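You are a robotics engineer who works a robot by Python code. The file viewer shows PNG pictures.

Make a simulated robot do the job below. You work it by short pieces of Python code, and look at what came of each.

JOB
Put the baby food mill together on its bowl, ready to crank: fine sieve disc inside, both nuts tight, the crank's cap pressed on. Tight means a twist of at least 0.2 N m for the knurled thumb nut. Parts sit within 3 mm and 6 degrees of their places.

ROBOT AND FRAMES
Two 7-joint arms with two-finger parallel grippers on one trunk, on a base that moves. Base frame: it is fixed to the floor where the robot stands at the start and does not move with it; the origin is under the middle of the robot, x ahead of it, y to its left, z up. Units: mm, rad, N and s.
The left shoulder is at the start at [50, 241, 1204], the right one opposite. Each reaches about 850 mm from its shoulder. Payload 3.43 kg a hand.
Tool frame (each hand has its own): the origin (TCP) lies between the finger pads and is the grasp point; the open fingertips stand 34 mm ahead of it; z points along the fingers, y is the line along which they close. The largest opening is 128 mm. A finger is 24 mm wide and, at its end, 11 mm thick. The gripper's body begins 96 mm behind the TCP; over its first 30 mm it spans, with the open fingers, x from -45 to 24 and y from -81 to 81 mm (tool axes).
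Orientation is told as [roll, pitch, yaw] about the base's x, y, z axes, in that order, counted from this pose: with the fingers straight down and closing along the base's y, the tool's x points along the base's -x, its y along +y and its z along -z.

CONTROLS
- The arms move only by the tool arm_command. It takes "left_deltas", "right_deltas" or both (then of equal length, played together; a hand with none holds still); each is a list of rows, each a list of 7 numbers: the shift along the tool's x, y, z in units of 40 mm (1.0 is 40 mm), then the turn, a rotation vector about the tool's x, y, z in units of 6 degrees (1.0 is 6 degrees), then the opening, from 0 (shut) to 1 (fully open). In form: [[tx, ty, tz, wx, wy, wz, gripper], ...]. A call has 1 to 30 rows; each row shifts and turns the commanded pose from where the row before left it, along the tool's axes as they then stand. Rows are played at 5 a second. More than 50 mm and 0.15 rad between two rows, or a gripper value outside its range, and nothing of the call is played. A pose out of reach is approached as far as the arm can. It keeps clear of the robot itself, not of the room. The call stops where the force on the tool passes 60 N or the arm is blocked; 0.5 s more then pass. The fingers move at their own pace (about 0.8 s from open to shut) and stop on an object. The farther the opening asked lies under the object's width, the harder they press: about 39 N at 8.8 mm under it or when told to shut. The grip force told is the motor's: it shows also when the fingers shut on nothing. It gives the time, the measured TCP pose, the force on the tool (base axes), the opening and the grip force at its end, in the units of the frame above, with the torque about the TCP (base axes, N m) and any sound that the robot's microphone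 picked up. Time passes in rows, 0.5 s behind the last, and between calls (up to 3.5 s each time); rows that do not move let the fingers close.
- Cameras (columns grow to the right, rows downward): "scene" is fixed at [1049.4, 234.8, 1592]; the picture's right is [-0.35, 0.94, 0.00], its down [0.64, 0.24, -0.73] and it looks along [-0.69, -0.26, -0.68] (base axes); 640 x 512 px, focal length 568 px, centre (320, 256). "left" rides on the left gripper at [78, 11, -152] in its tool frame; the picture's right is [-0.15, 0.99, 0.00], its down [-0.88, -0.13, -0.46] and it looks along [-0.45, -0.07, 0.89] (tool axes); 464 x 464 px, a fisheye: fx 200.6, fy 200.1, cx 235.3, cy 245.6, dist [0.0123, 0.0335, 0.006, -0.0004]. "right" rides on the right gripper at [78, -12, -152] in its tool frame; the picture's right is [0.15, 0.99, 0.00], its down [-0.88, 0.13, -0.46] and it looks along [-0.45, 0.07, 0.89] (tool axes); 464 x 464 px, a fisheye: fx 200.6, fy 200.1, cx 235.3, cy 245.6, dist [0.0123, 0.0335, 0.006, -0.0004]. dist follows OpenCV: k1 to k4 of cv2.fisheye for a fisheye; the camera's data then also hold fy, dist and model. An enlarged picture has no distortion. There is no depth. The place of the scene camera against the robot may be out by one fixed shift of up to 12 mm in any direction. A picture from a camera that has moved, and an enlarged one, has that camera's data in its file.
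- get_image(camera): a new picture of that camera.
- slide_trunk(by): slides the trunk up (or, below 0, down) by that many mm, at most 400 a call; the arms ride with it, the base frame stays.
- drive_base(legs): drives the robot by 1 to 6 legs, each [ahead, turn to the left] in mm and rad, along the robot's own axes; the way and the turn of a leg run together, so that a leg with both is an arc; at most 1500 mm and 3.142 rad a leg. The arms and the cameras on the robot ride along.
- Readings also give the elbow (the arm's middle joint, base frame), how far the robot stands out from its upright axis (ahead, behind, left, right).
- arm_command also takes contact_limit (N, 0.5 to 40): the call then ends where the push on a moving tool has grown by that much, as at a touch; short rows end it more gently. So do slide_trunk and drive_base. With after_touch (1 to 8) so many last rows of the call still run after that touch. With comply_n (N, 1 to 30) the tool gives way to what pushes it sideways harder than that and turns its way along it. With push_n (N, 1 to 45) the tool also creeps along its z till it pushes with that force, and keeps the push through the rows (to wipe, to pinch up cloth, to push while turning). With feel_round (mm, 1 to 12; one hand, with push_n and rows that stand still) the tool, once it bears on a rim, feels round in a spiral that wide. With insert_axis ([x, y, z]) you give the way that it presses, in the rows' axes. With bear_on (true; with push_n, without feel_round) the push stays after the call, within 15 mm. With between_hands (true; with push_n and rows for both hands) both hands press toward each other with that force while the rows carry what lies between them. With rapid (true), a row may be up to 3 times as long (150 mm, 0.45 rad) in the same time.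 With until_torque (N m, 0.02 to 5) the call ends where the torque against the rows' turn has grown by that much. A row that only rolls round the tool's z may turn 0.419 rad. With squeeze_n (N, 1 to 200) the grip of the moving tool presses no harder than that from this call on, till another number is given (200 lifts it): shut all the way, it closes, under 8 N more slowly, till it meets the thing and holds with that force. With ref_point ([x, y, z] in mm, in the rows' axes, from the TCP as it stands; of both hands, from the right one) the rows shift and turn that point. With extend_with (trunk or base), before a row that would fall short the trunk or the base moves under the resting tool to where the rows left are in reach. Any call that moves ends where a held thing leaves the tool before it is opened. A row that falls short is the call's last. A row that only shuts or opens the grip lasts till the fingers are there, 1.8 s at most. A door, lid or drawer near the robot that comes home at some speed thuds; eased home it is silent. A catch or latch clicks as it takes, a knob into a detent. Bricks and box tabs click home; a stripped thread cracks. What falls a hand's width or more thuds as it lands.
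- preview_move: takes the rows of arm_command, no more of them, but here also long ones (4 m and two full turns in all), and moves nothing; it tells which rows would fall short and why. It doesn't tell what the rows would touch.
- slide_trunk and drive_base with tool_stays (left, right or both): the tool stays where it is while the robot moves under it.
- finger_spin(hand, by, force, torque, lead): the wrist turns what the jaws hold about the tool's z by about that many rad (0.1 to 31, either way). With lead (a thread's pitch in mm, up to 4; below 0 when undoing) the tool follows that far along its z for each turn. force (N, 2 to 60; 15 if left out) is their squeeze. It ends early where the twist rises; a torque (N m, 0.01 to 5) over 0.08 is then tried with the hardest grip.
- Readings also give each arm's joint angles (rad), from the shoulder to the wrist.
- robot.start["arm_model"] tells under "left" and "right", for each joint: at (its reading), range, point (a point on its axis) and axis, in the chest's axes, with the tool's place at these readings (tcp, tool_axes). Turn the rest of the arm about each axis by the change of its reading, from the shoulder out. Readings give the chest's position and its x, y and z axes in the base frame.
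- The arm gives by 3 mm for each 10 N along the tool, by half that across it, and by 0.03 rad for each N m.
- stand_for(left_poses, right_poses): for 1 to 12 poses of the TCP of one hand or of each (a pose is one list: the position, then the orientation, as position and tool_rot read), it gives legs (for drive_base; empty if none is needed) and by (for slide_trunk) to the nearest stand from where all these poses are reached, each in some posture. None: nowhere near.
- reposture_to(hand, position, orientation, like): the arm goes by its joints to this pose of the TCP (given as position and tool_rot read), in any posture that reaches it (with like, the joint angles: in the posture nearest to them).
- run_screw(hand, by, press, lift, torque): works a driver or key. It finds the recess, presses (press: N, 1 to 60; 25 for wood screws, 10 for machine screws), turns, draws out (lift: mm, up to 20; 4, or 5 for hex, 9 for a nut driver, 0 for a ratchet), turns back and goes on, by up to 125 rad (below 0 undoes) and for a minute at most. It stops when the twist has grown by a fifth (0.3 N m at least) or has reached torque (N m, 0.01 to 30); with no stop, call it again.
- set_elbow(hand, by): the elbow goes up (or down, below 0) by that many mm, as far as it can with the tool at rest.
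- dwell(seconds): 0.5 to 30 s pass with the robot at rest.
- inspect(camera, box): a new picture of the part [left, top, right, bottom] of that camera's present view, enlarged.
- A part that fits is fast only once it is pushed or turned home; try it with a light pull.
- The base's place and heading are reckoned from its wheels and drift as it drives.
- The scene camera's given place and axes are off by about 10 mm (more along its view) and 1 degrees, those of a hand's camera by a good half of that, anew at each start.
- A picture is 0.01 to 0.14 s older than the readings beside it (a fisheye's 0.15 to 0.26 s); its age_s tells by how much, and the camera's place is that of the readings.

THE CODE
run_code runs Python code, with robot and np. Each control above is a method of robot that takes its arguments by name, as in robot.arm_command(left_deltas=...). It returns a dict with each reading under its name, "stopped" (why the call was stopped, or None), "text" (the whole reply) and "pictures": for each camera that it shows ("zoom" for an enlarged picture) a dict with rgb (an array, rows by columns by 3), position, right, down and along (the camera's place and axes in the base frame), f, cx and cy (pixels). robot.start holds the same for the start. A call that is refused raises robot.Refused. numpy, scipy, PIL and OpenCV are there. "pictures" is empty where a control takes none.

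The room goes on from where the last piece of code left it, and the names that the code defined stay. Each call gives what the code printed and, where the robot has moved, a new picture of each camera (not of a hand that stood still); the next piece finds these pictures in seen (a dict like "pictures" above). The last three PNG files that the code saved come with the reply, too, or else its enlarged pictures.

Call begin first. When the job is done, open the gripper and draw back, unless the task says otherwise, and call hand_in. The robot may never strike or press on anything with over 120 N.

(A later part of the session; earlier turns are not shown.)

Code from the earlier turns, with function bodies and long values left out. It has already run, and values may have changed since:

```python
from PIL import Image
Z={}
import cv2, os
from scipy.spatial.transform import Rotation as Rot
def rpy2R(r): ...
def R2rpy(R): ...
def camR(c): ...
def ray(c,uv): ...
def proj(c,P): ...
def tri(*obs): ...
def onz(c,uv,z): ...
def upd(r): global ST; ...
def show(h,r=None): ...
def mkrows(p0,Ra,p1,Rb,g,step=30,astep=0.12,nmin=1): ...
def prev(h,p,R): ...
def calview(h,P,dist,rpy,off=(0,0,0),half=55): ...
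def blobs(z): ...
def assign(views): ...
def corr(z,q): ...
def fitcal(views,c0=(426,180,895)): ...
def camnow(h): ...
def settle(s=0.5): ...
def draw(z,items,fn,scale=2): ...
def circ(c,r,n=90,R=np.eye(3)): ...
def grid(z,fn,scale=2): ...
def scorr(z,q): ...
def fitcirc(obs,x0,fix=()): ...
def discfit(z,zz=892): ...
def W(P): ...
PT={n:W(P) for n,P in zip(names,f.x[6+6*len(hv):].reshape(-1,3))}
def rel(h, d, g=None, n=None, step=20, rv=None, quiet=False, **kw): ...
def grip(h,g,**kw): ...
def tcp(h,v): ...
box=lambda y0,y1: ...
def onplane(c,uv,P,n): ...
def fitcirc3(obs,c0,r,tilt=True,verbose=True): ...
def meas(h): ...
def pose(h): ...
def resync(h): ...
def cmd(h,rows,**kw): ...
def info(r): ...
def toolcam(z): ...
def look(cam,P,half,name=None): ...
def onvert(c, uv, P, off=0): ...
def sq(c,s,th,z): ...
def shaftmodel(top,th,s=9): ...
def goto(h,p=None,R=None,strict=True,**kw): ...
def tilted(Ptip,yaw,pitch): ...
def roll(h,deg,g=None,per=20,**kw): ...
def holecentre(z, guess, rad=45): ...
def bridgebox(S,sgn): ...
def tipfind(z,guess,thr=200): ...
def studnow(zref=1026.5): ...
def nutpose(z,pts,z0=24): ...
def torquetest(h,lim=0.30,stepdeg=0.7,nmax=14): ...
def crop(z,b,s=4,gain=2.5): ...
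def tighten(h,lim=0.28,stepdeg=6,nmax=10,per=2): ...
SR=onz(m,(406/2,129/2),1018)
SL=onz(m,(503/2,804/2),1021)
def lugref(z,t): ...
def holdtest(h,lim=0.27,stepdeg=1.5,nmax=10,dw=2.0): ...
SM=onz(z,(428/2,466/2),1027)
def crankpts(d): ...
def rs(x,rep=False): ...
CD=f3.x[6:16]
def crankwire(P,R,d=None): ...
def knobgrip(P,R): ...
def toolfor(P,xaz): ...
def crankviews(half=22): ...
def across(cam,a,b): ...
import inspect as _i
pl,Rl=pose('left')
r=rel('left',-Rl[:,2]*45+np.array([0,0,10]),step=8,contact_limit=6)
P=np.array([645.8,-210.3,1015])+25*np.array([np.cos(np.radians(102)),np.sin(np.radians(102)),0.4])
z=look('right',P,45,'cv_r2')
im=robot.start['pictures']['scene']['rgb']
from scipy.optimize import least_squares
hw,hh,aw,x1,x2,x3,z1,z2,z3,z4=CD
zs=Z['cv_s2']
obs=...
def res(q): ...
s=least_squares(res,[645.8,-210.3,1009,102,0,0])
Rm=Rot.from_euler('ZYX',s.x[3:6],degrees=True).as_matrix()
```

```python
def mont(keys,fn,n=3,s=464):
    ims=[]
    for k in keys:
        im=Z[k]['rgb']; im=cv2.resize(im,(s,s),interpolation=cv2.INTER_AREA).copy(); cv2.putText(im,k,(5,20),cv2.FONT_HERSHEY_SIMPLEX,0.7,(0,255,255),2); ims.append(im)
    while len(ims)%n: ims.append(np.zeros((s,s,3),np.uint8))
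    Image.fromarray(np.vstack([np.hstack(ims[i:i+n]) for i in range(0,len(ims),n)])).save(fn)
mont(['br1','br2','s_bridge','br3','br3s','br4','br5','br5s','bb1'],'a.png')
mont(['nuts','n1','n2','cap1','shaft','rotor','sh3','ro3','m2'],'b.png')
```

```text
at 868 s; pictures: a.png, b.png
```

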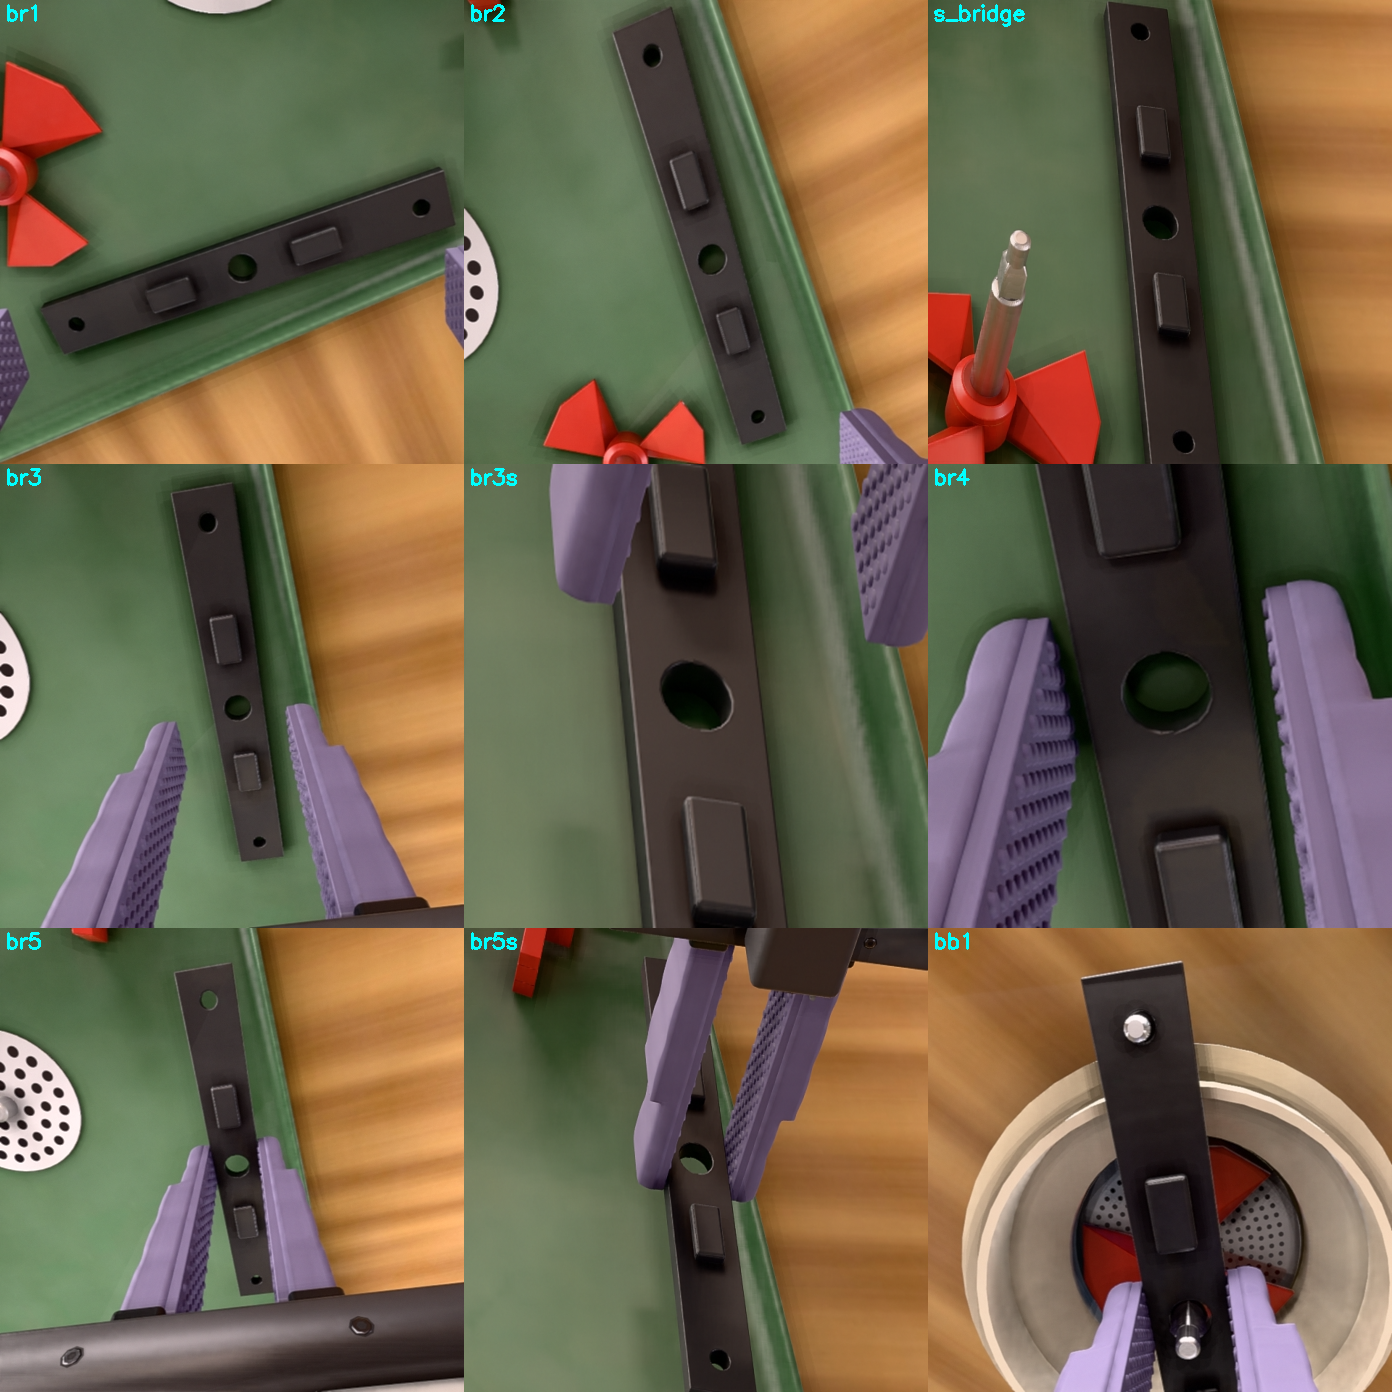

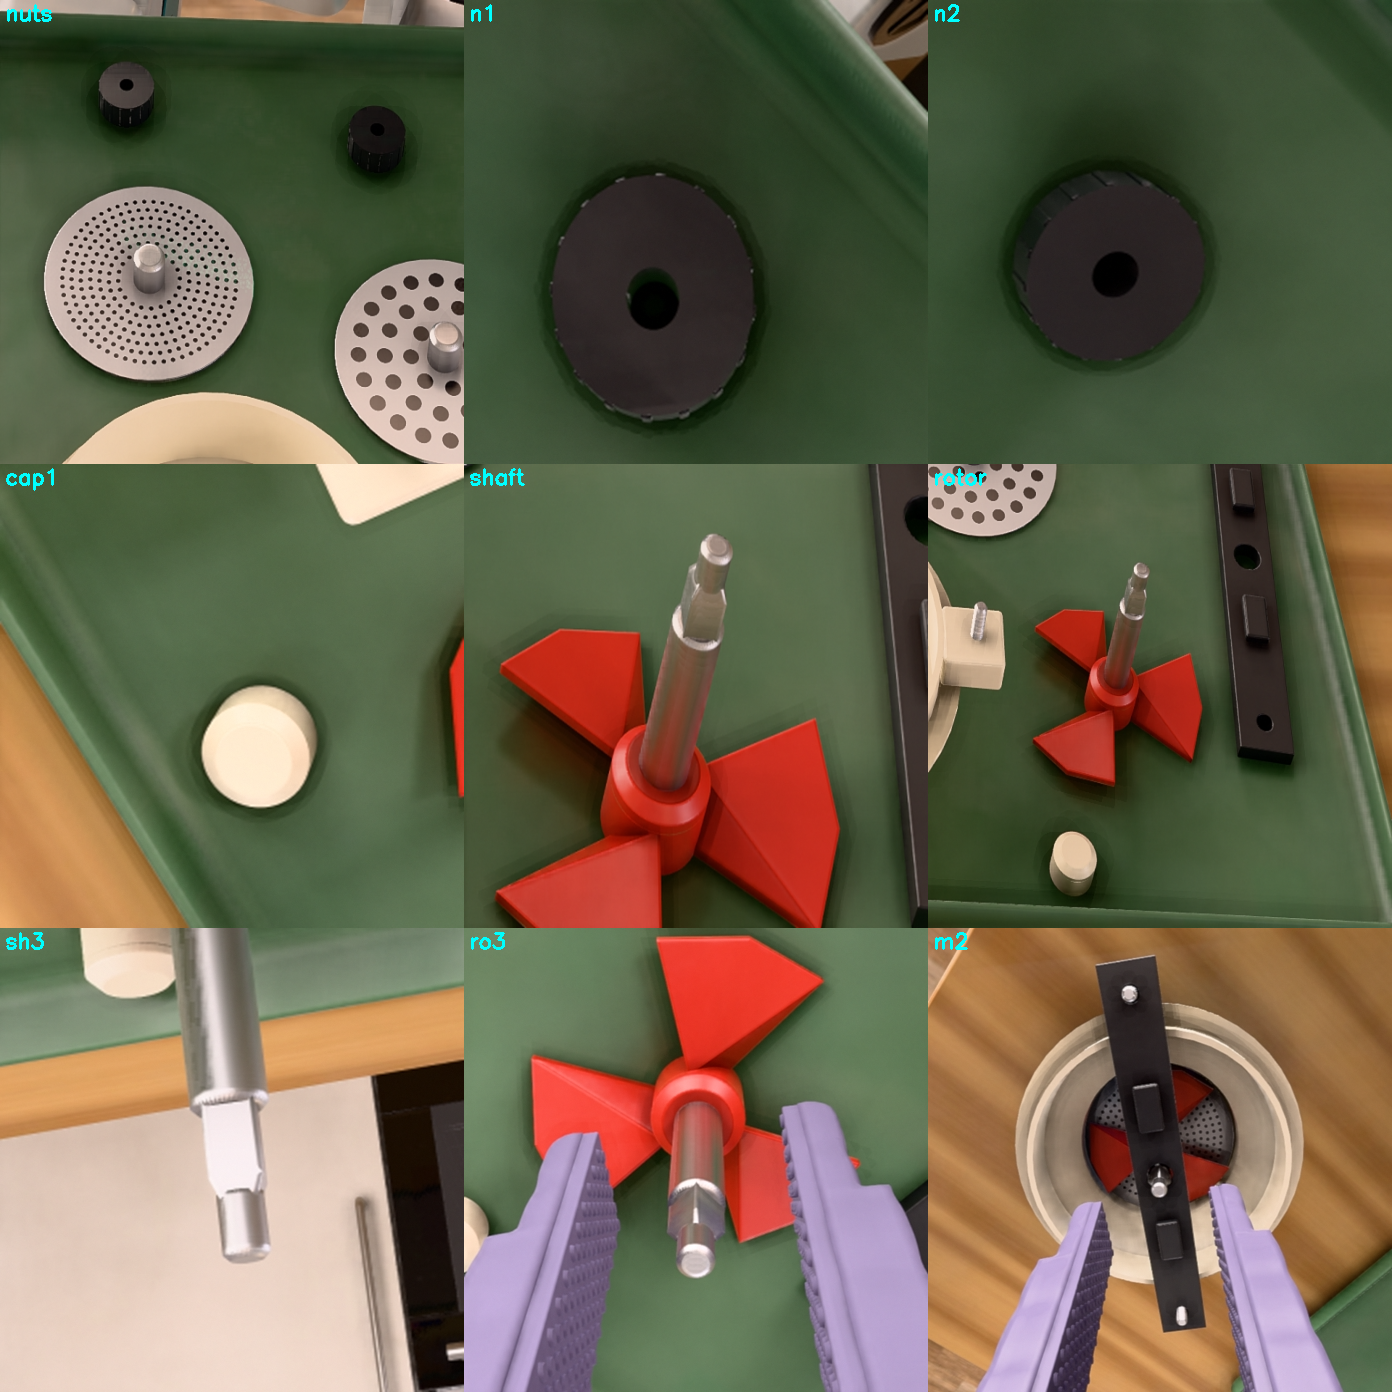

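```python
u=(SR-SL); u[2]=0; u/=np.linalg.norm(u); print('bridge az',np.degrees(np.arctan2(u[1],u[0])))
RB=np.array([645.6,-209.5,0])+u*33
r=rel('left',[-5,0,40],step=15)
for p,R_ in (([590,-190,1160],[0,20,170]),([610,-220,1160],[0,0,130]),([RB[0],RB[1],1140],[0,0,66])):
    prev('left',p,R_); r=goto('left',p,R_,step=20)
info(r); settle()
z=look('left',np.array([645.8,-210.3,1010]),55,'top1'); grid(z,'a.png',2)
```

```text
bridge az -114.59067206360623
left t 868.8 p [574.1, -167.6, 1145.7] rot [   0.     44.81 -168.28] F [-0.4, 0.2, -0.2] T [-0.01, 0.0, -0.03] op 44.7 gf 0.2 stop None
left t 870.3 p [590.2, -189.7, 1158.5] rot [  0.06  20.17 169.77] F [-0.2, -0.4, -0.6] T [-0.04, 0.01, 0.01] op 44.7 gf 0.0 stop None
left t 872.1 p [611.3, -218.7, 1160.5] rot [  0.23  -0.29 130.12] F [-0.8, -0.5, -0.4] T [0.02, 0.01, -0.02] op 44.7 gf 0.0 stop None
left t 874.6 p [632.8, -239.9, 1141.3] rot [-0.11 -0.29 66.18] F [-0.3, -0.3, -0.2] T [0.0, 0.02, 0.02] op 44.7 gf 0.1 stop None
["left joints allow a turn about the tool's z of: [1.92, -4.014]"]
at 875 s; pictures: scene, left, a.png
```

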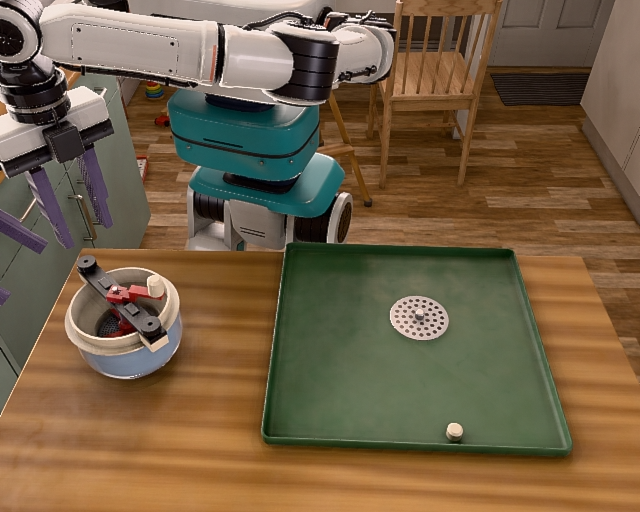

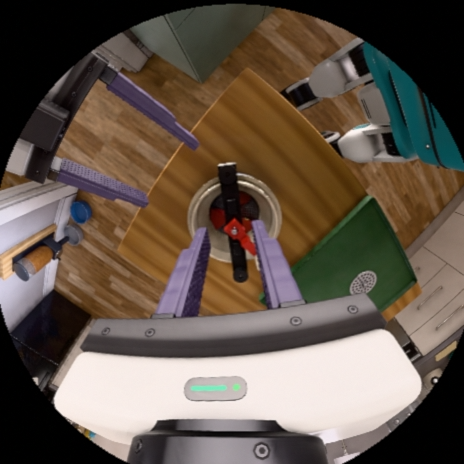

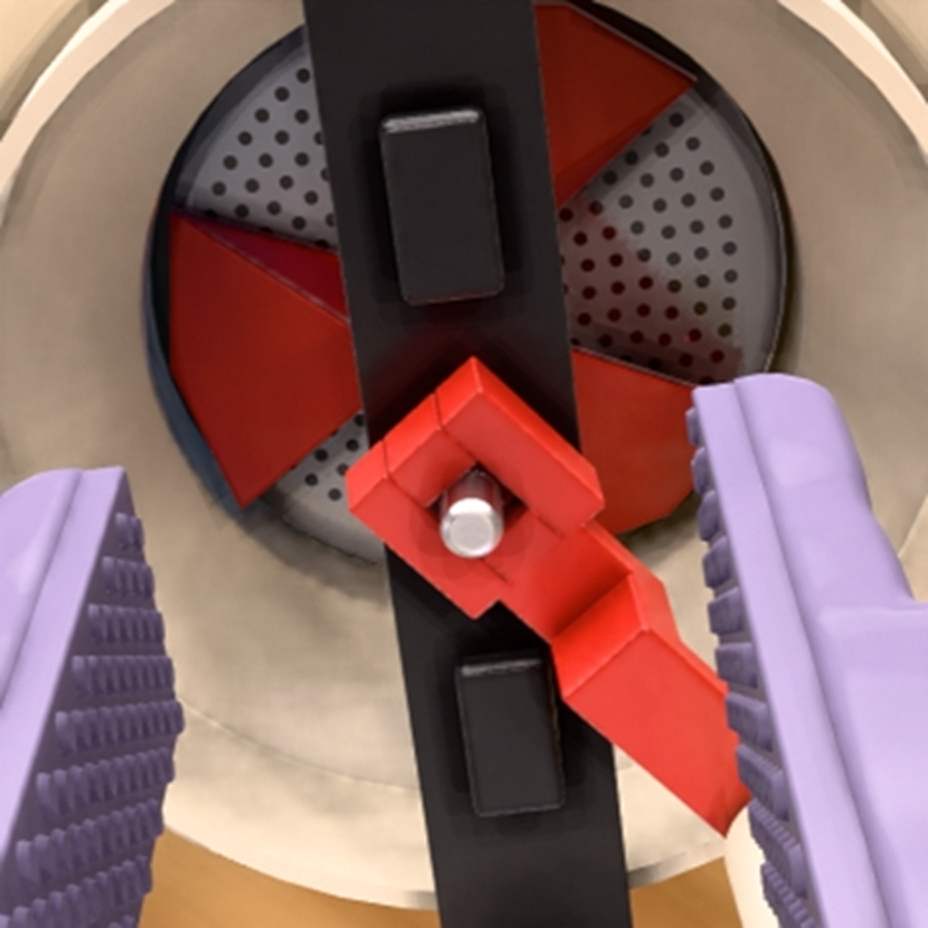

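```python
grip('left',0.02)
goto('left',[RB[0],RB[1],1056],[0,0,66],step=15,contact_limit=4)
r=rel('left',[0,0,-15],step=0.6,contact_limit=1.5); info(r); settle(); show('left'); print(pose('left')[0])
z=look('right',np.array([RB[0],RB[1],1012]),25,'rib_r'); grid(z,'a.png',2)
z=look('scene',np.array([RB[0],RB[1],1012]),30,'rib_s'); grid(z,'b.png',1)
rel('left',[0,0,10],step=4)
```

```text
left t 876.0 p [631.7, -239.2, 1138.9] rot [-0.17 -0.17 66.23] F [0.1, 0.0, -0.2] T [0.0, 0.01, 0.03] op 2.8 gf 0.0 stop None
left t 879.8 p [632.6, -240.3, 1054.1] rot [-0.17 -0.23 66.  ] F [-0.5, -0.5, -0.7] T [-0.01, 0.0, 0.0] op 2.8 gf 0.1 stop None
left t 883.7 p [633.6, -239.0, 1047.1] rot [-0.11 -0.17 66.23] F [-0.1, -1.4, -0.6] T [0.0, -0.01, 0.02] op 2.8 gf 0.1 stop stopped in row 17 (left hand): the force on the tool changed by as much as was asked; the commanded pose now lies on the row's line, as far along as the tool got
["left joints allow a turn about the tool's z of: [2.094, -4.014]", "stopped in row 17 (left hand): the force on the tool changed by as much as was asked; the commanded pose now lies on the row's line, as far along as the tool got"]
left t 884.2 p [633.6, -239.1, 1047.1] rot [-0.11 -0.17 66.23] F [0.0, 0.4, 0.2] T [-0.03, -0.03, 0.01] op 2.8 gf 0.1 stop None
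[ 632.44 -239.53 1047.1 ]
left t 885.2 p [631.7, -240.7, 1057.0] rot [-0.11 -0.23 66.18] F [0.0, -0.7, 0.0] T [0.02, 0.0, -0.01] op 2.8 gf 0.1 stop None
at 885 s; pictures: scene, left, a.png, b.png
```

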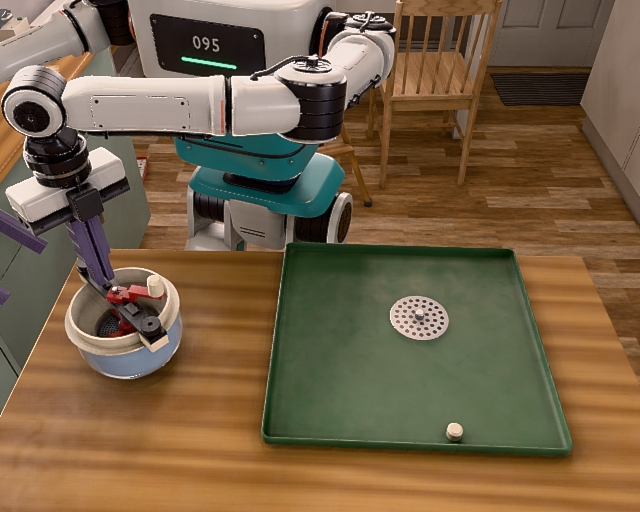

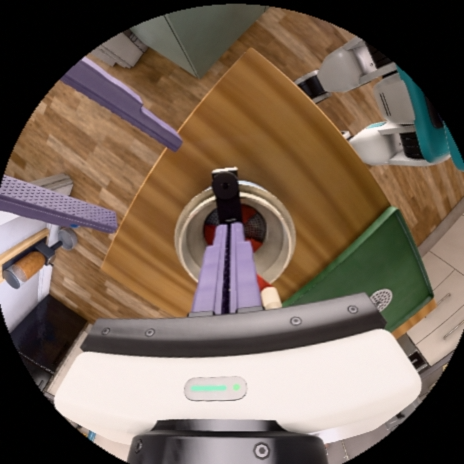

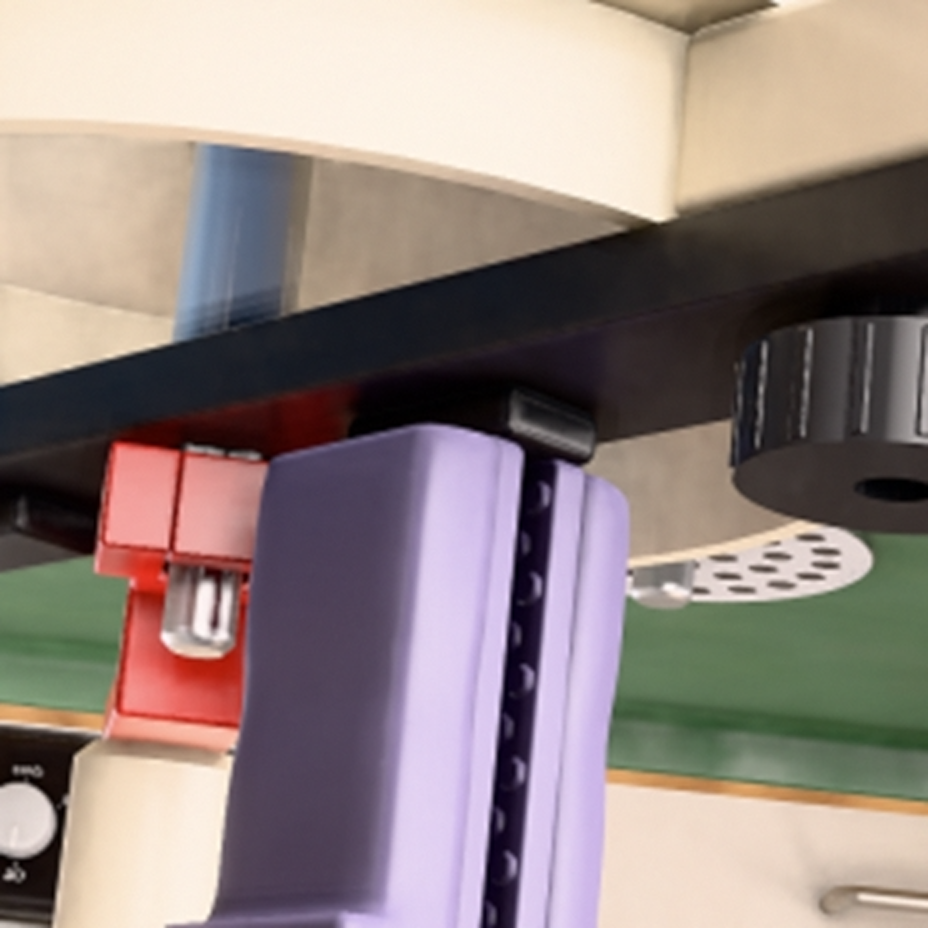

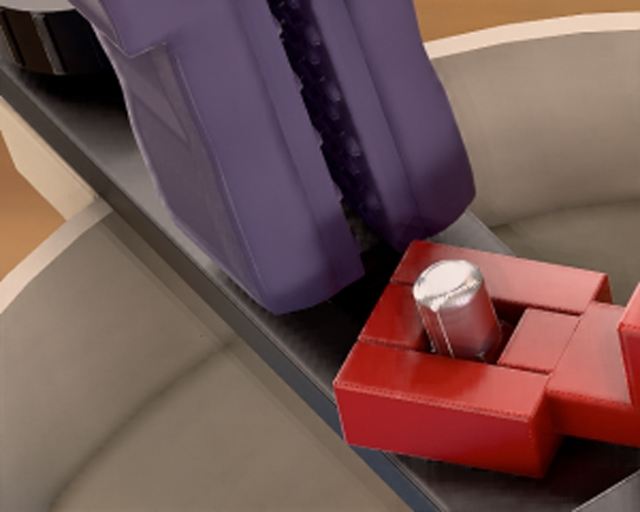

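```python
r=rel('left',[0,0,-17],step=0.6,contact_limit=3); settle(); show('left'); print(pose('left')[0])
z=look('right',np.array([RB[0],RB[1],1012]),25,'rib_r'); grid(z,'a.png',2)
rel('left',[0,0,8],step=4)
R2=np.array([645.6,-209.5,0])+u*54.5
goto('left',[R2[0],R2[1],1055],[0,0,66],step=6,contact_limit=4)
r=rel('left',[0,0,-16],step=0.6,contact_limit=3); settle(); show('left'); print(pose('left')[0])
z=look('right',np.array([R2[0],R2[1],1012]),25,'rib_r2'); grid(z,'b.png',2)
rel('left',[0,0,30],step=6)
```

```text
left t 889.7 p [631.2, -239.0, 1046.3] rot [-0.11 -0.17 66.18] F [-0.6, -0.1, 0.3] T [-0.02, 0.01, 0.01] op 2.8 gf 0.0 stop stopped in row 20 (left hand): the force on the tool changed by as much as was asked; the commanded pose now lies on the row's line, as far along as the tool got
left t 890.2 p [631.2, -239.0, 1046.3] rot [-0.11 -0.17 66.18] F [-1.1, 0.7, 1.3] T [-0.02, 0.0, -0.05] op 2.8 gf 0.1 stop None
[ 631.99 -239.62 1046.3 ]
left t 890.9 p [632.8, -240.1, 1054.5] rot [-0.11 -0.17 66.06] F [0.5, 0.8, 0.9] T [-0.01, -0.02, 0.03] op 2.8 gf 0.0 stop None
left t 892.3 p [621.0, -258.6, 1055.3] rot [-0.06 -0.23 66.18] F [0.5, 0.1, 0.7] T [-0.01, -0.01, 0.01] op 2.8 gf 0.1 stop None
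left t 896.5 p [623.9, -259.3, 1046.5] rot [-0.06 -0.23 66.12] F [-0.5, 0.3, 1.3] T [0.04, 0.03, 0.02] op 2.8 gf 0.1 stop stopped in row 19 (left hand): the force on the tool changed by as much as was asked; the commanded pose now lies on the row's line, as far along as the tool got
left t 897.1 p [623.9, -259.3, 1046.5] rot [-0.06 -0.23 66.12] F [-0.7, -0.2, -0.2] T [0.01, 0.01, -0.01] op 2.8 gf 0.1 stop None
[ 622.81 -259.03 1046.5 ]
left t 898.3 p [622.0, -258.5, 1077.6] rot [-0.17 -0.23 66.12] F [-0.5, 0.1, -0.6] T [-0.01, 0.0, 0.02] op 2.8 gf 0.0 stop None
at 898 s; pictures: scene, left, a.png, b.png
```

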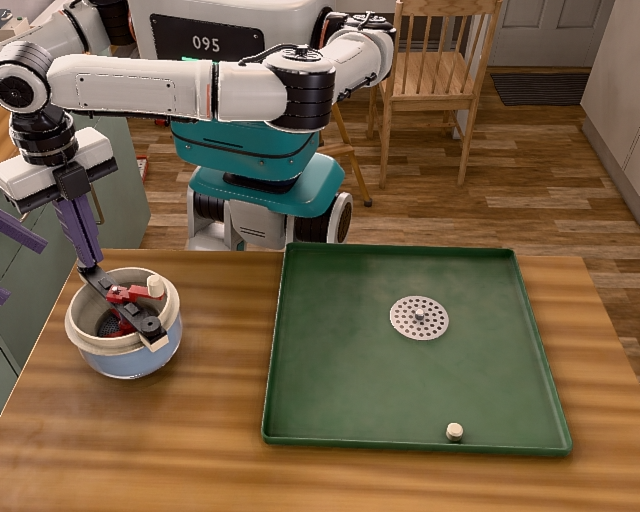

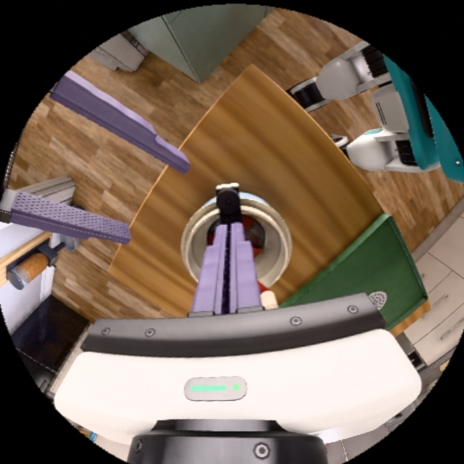

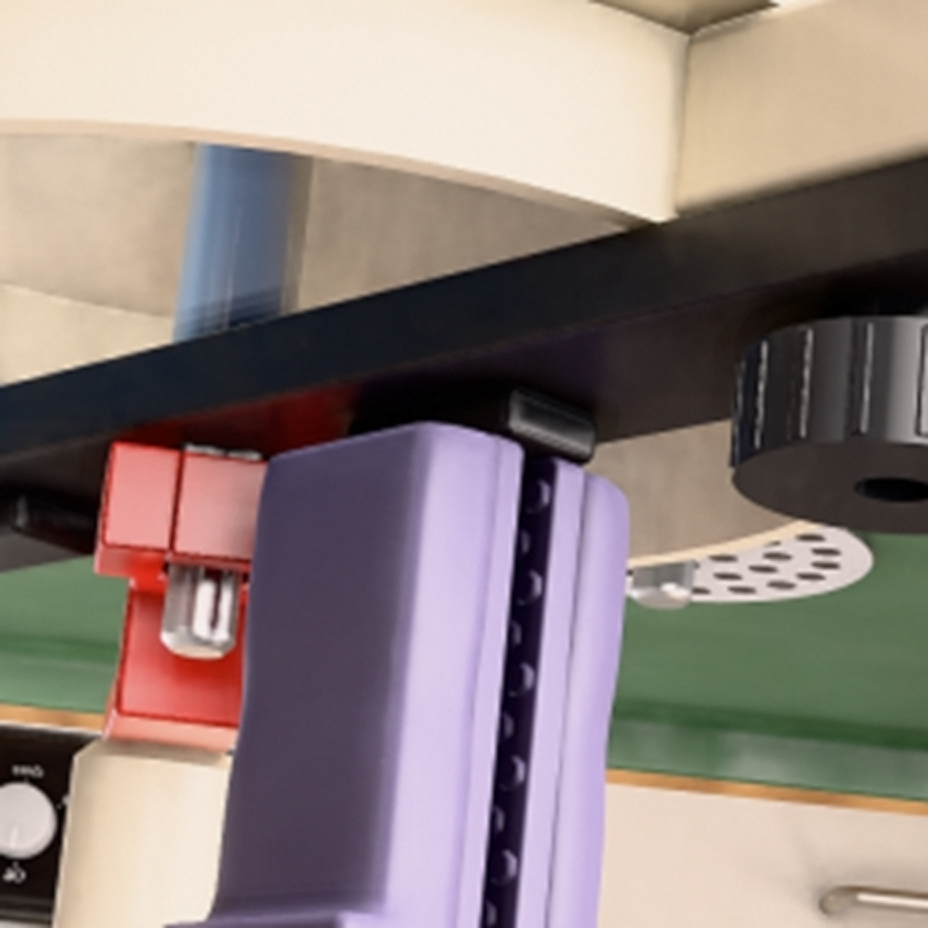

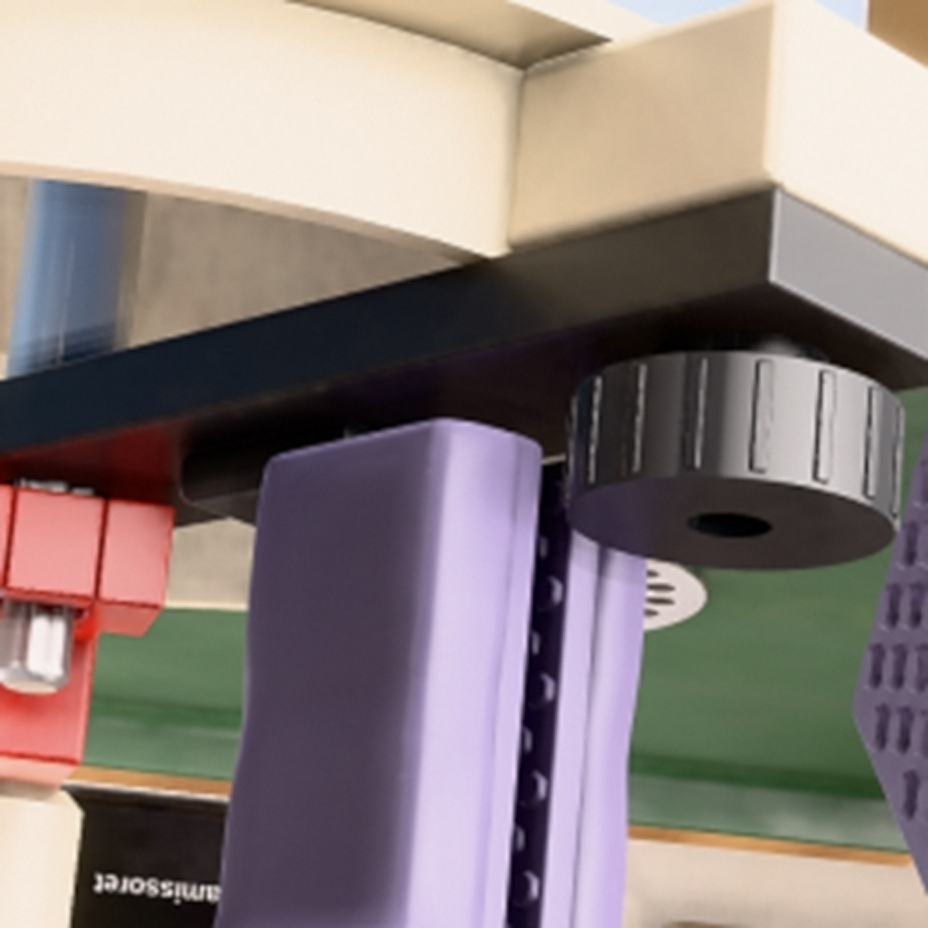

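```python
print(PT['cap'])
rel('left',[0,0,45],step=15,g=0.3)
for p,R_ in (([560,-100,1115],[0,0,60]),([520,40,1040],[0,0,50]),([520,150,1000],[0,0,40]),([600,255,985],[0,0,25])):
    prev('left',p,R_); r=goto('left',p,R_,step=25)
info(r); settle()
z=look('left',np.array([622,272,897]),30,'cap2'); grid(z,'a.png',2)
z=look('scene',np.array([622,272,897]),40,'cap2s'); grid(z,'b.png',1)
```

```text
[621.99 272.15 901.43]
left t 899.4 p [622.6, -259.4, 1122.4] rot [ 0.29  0.23 65.95] F [1.0, 0.7, -0.1] T [0.02, 0.01, 0.04] op 38.8 gf 0.2 stop None
left t 901.3 p [561.9, -100.3, 1115.2] rot [-0.17  0.4  60.1 ] F [0.6, 0.2, -0.1] T [0.02, 0.02, 0.02] op 38.8 gf 0.1 stop None
left t 903.1 p [518.7, 38.8, 1039.5] rot [-0.11  0.   50.02] F [-0.3, -0.1, 0.5] T [0.04, 0.02, -0.03] op 38.8 gf 0.0 stop None
left t 904.6 p [519.4, 149.2, 998.2] rot [-0.11 -0.11 40.05] F [0.4, -0.5, -0.1] T [-0.01, -0.01, 0.01] op 38.8 gf 0.1 stop None
left t 906.3 p [599.7, 255.8, 985.5] rot [-0.4   0.17 24.92] F [-0.5, 0.0, -0.2] T [0.0, -0.03, 0.03] op 38.8 gf 0.1 stop None
["left joints allow a turn about the tool's z of: [0.349, -5.411]"]
at 907 s; pictures: scene, left, a.png, b.png
```

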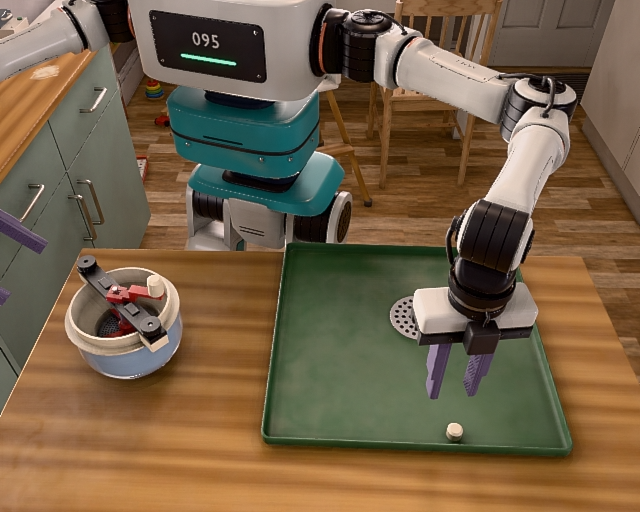

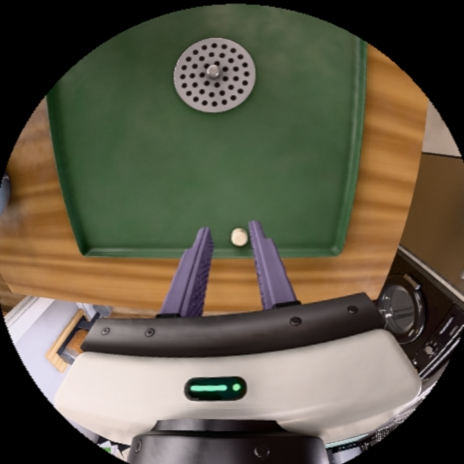

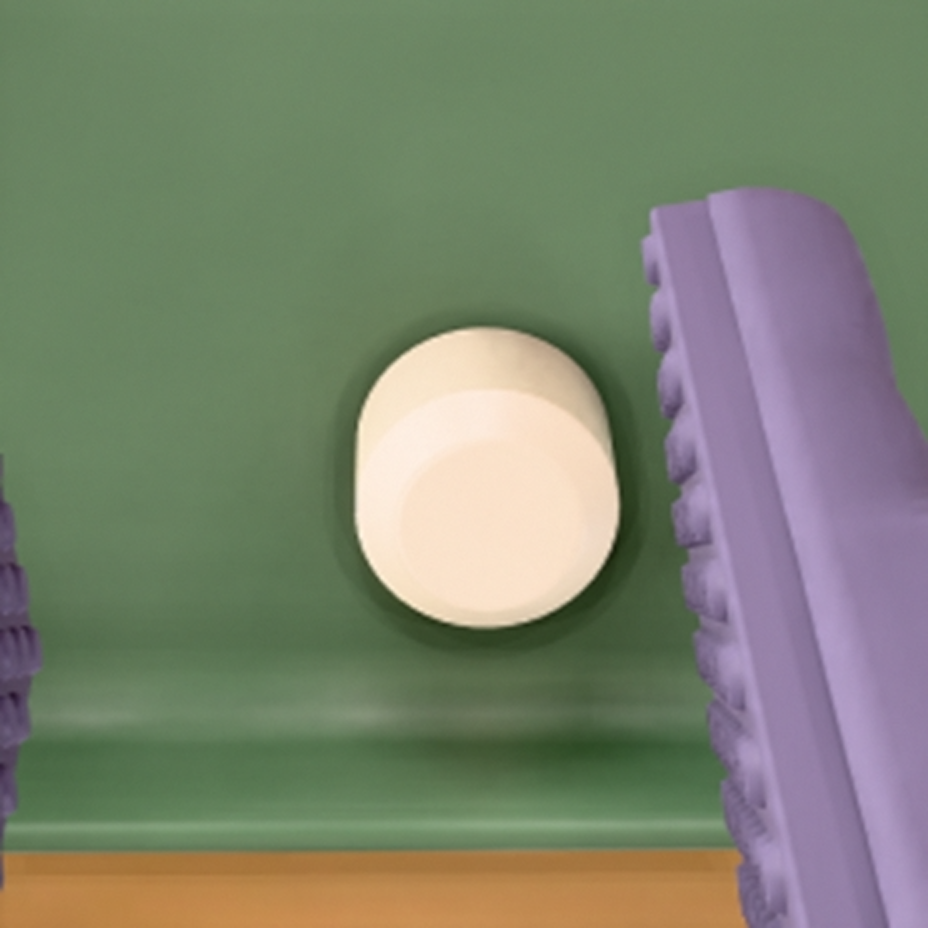

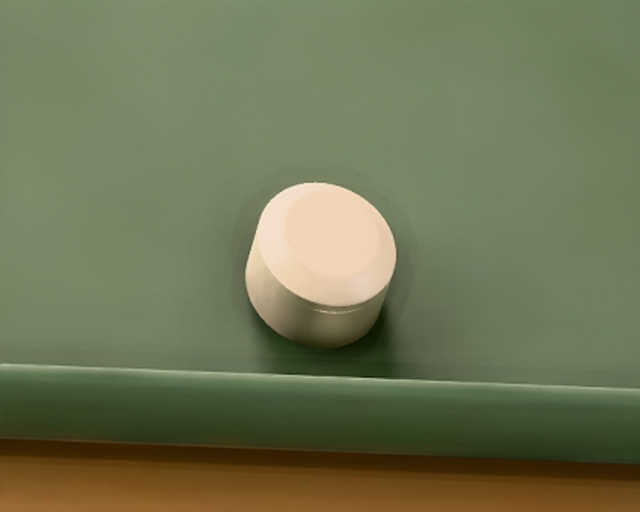

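```python
z=Z['cap2']
bot=[(485,327),(430,337),(385,367),(545,340),(590,378)]
sho=[(355,505),(487,389),(620,505),(487,629),(400,598),(575,597),(400,420),(570,418)]
top=[(402,525),(490,437),(580,525),(490,610)]
def res(q):
    x,y,r,h1,h2,r2=q; o=[]
    for L,zz,rr in((bot,889.5,r),(sho,889.5+h1,r),(top,889.5+h2,r2)):
        o+=[np.linalg.norm(onz(z,np.array(p)/2,zz)[:2]-[x,y])-rr for p in L]
    return o
s=least_squares(res,[622,272,8.5,10,13,6]); print(s.x.round(2),s.fun.round(2)); CAP=s.x.copy()
x,y,r,h1,h2,r2=CAP
draw(z,[circ((x,y,889.5),r),circ((x,y,889.5+h1),r),circ((x,y,889.5+h2),r2)],'a.png',2)
draw(Z['cap2s'],[circ((x,y,889.5),r),circ((x,y,889.5+h1),r),circ((x,y,889.5+h2),r2)],'b.png',1)
print('wall',[onz(z,np.array(p)/2,zz).round(1) for p,zz in(((100,650),889.5),((600,650),889.5),((100,830),905),((600,830),905))])
```

```text
[623.5  273.8    9.99  12.45  14.84   6.94] [-0.1   0.02  0.15 -0.02 -0.01  0.08  0.06  0.02  0.06 -0.08 -0.03  0.07 -0.21 -0.43  0.27 -0.09  0.25]
wall [array([650. , 249.5, 889.5]), array([638.3, 288.4, 889.5]), array([657.2, 252.5, 905. ]), array([646. , 290.1, 905. ])]
at 907 s; pictures: a.png, b.png
```

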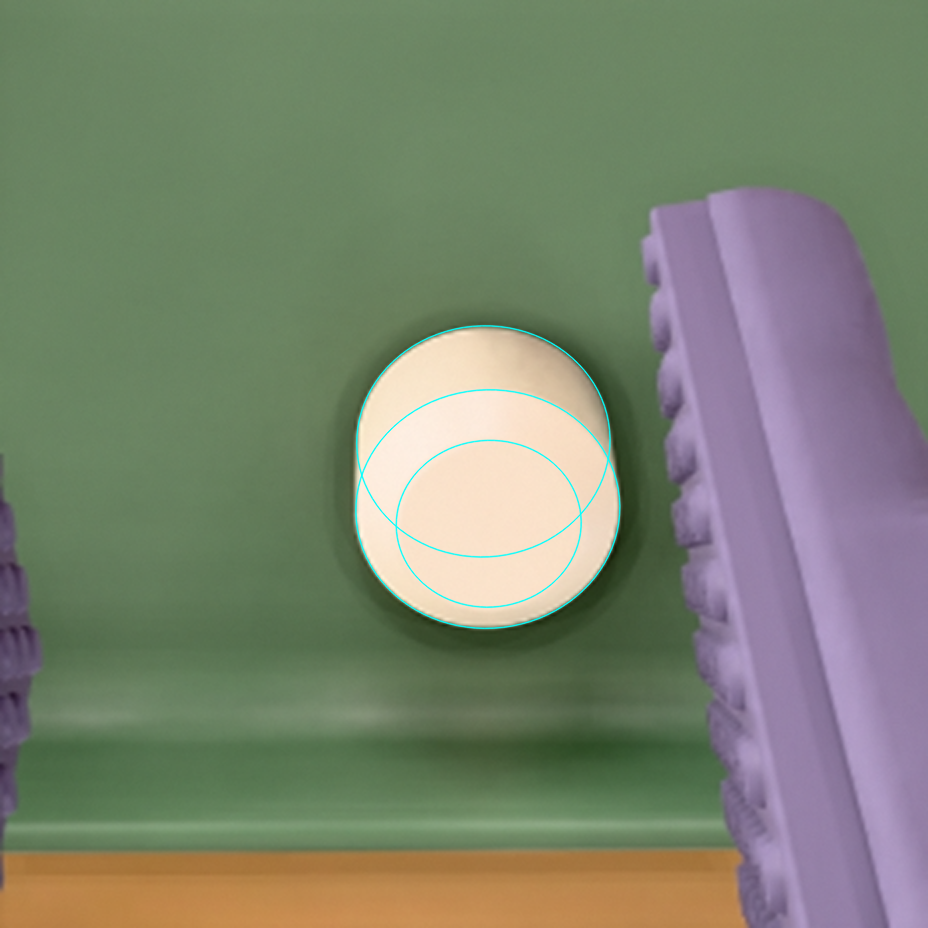

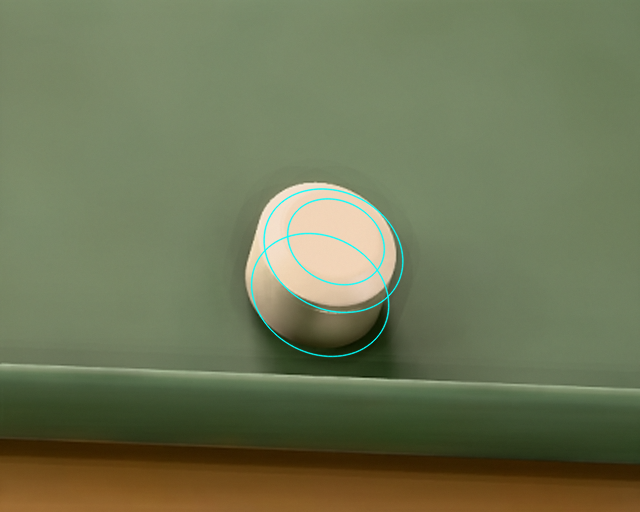

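```python
goto('left',[CAP[0],CAP[1],950],[0,0,23],step=12,g=0.26)
goto('left',[CAP[0],CAP[1],926.5],[0,0,23],step=3,contact_limit=3)
settle(); show('left')
z=look('left',np.array([CAP[0],CAP[1],897]),25,'cap3'); 
x,y,r,h1,h2,r2=CAP
pl,Rl=pose('left'); zc=toolcam(z); zb=pl[2]-889.5
draw(zc,[circ((0,0,zb),r),circ((0,0,zb-h1),r),circ((0,0,zb-h2),r2)],'a.png',2); print(pl,zb)
z=look('scene',np.array([CAP[0],CAP[1],897]),40,'cap3s'); grid(z,'b.png',1)
```

```text
left t 908.1 p [625.2, 274.7, 948.1] rot [ 0.    0.11 22.86] F [0.6, -0.7, -0.2] T [-0.03, -0.03, 0.01] op 33.3 gf 0.0 stop None
left t 910.1 p [624.5, 274.4, 924.9] rot [ 0.    0.11 23.03] F [1.1, 0.4, 0.5] T [0.0, 0.01, 0.02] op 33.3 gf 0.0 stop None
left t 910.6 p [624.6, 274.2, 924.8] rot [ 0.    0.11 23.03] F [0.1, -0.2, -0.1] T [-0.02, -0.01, 0.0] op 33.3 gf 0.0 stop None
[623.75 273.95 926.1 ] 36.59999999999968
at 911 s; pictures: scene, left, a.png, b.png
```

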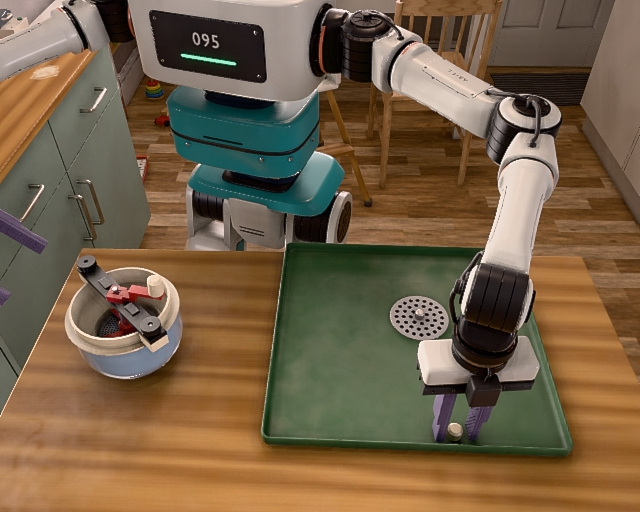

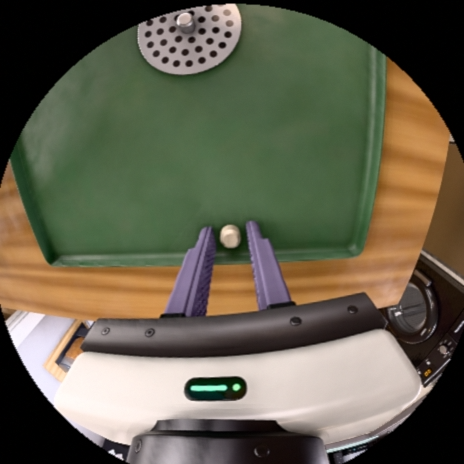

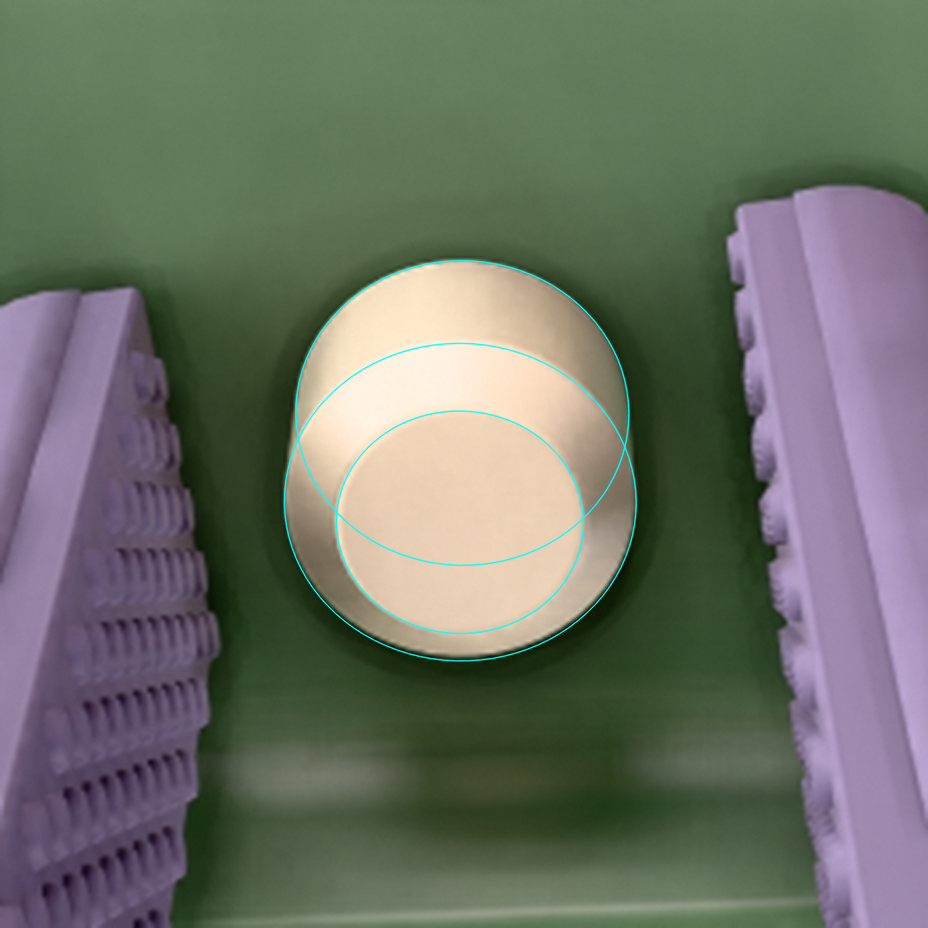

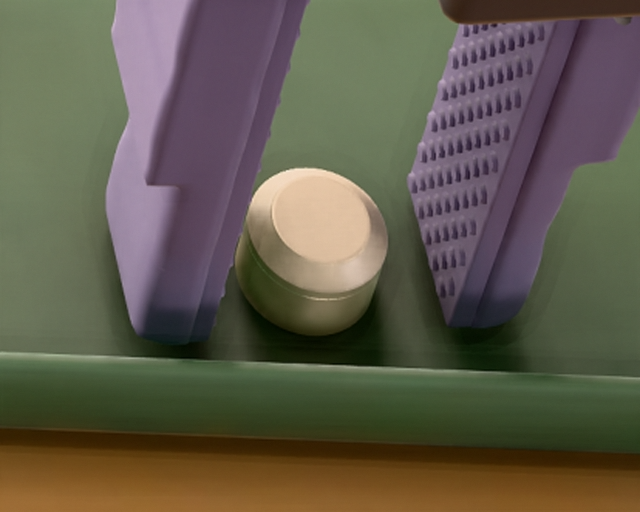

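```python
grip('left',0,squeeze_n=7); settle(0.6); grip('left',0,squeeze_n=30); settle()
r=rel('left',[0,0,6],step=2); r=rel('left',[-8,-4,45],step=8); settle(); show('left')
pl,Rl=pose('left')
z=look('left',pl+Rl@[0,0,29],25,'cap4'); zc=toolcam(z)
x,y,r,h1,h2,r2=CAP
draw(zc,[circ((0,0,zb),r),circ((0,0,zb-h1),r),circ((0,0,zb-h2),r2)],'a.png',2)
z=look('scene',pl+Rl@[0,0,29],30,'cap4s'); grid(z,'b.png',1)
```

```text
left t 913.0 p [624.6, 274.2, 924.8] rot [ 0.    0.11 23.03] F [-0.3, -0.5, -0.1] T [0.04, 0.0, 0.01] op 19.2 gf 7.8 stop None
left t 914.1 p [624.6, 274.2, 924.8] rot [ 0.    0.11 23.03] F [-0.5, -0.3, -0.4] T [0.04, 0.01, -0.01] op 18.8 gf 24.9 stop None
left t 915.6 p [622.4, 273.8, 930.0] rot [ 0.    0.11 23.03] F [0.0, 0.0, 0.4] T [0.0, -0.03, 0.02] op 18.8 gf 25.4 stop None
left t 917.3 p [614.7, 269.8, 976.1] rot [ 0.    0.11 23.03] F [0.3, -0.5, 0.4] T [0.02, -0.02, 0.01] op 18.8 gf 25.0 stop None
left t 917.8 p [614.7, 269.6, 976.4] rot [ 0.    0.11 23.03] F [0.1, 0.5, -0.3] T [-0.03, 0.03, 0.03] op 18.8 gf 24.9 stop None
at 918 s; pictures: scene, left, a.png, b.png
```

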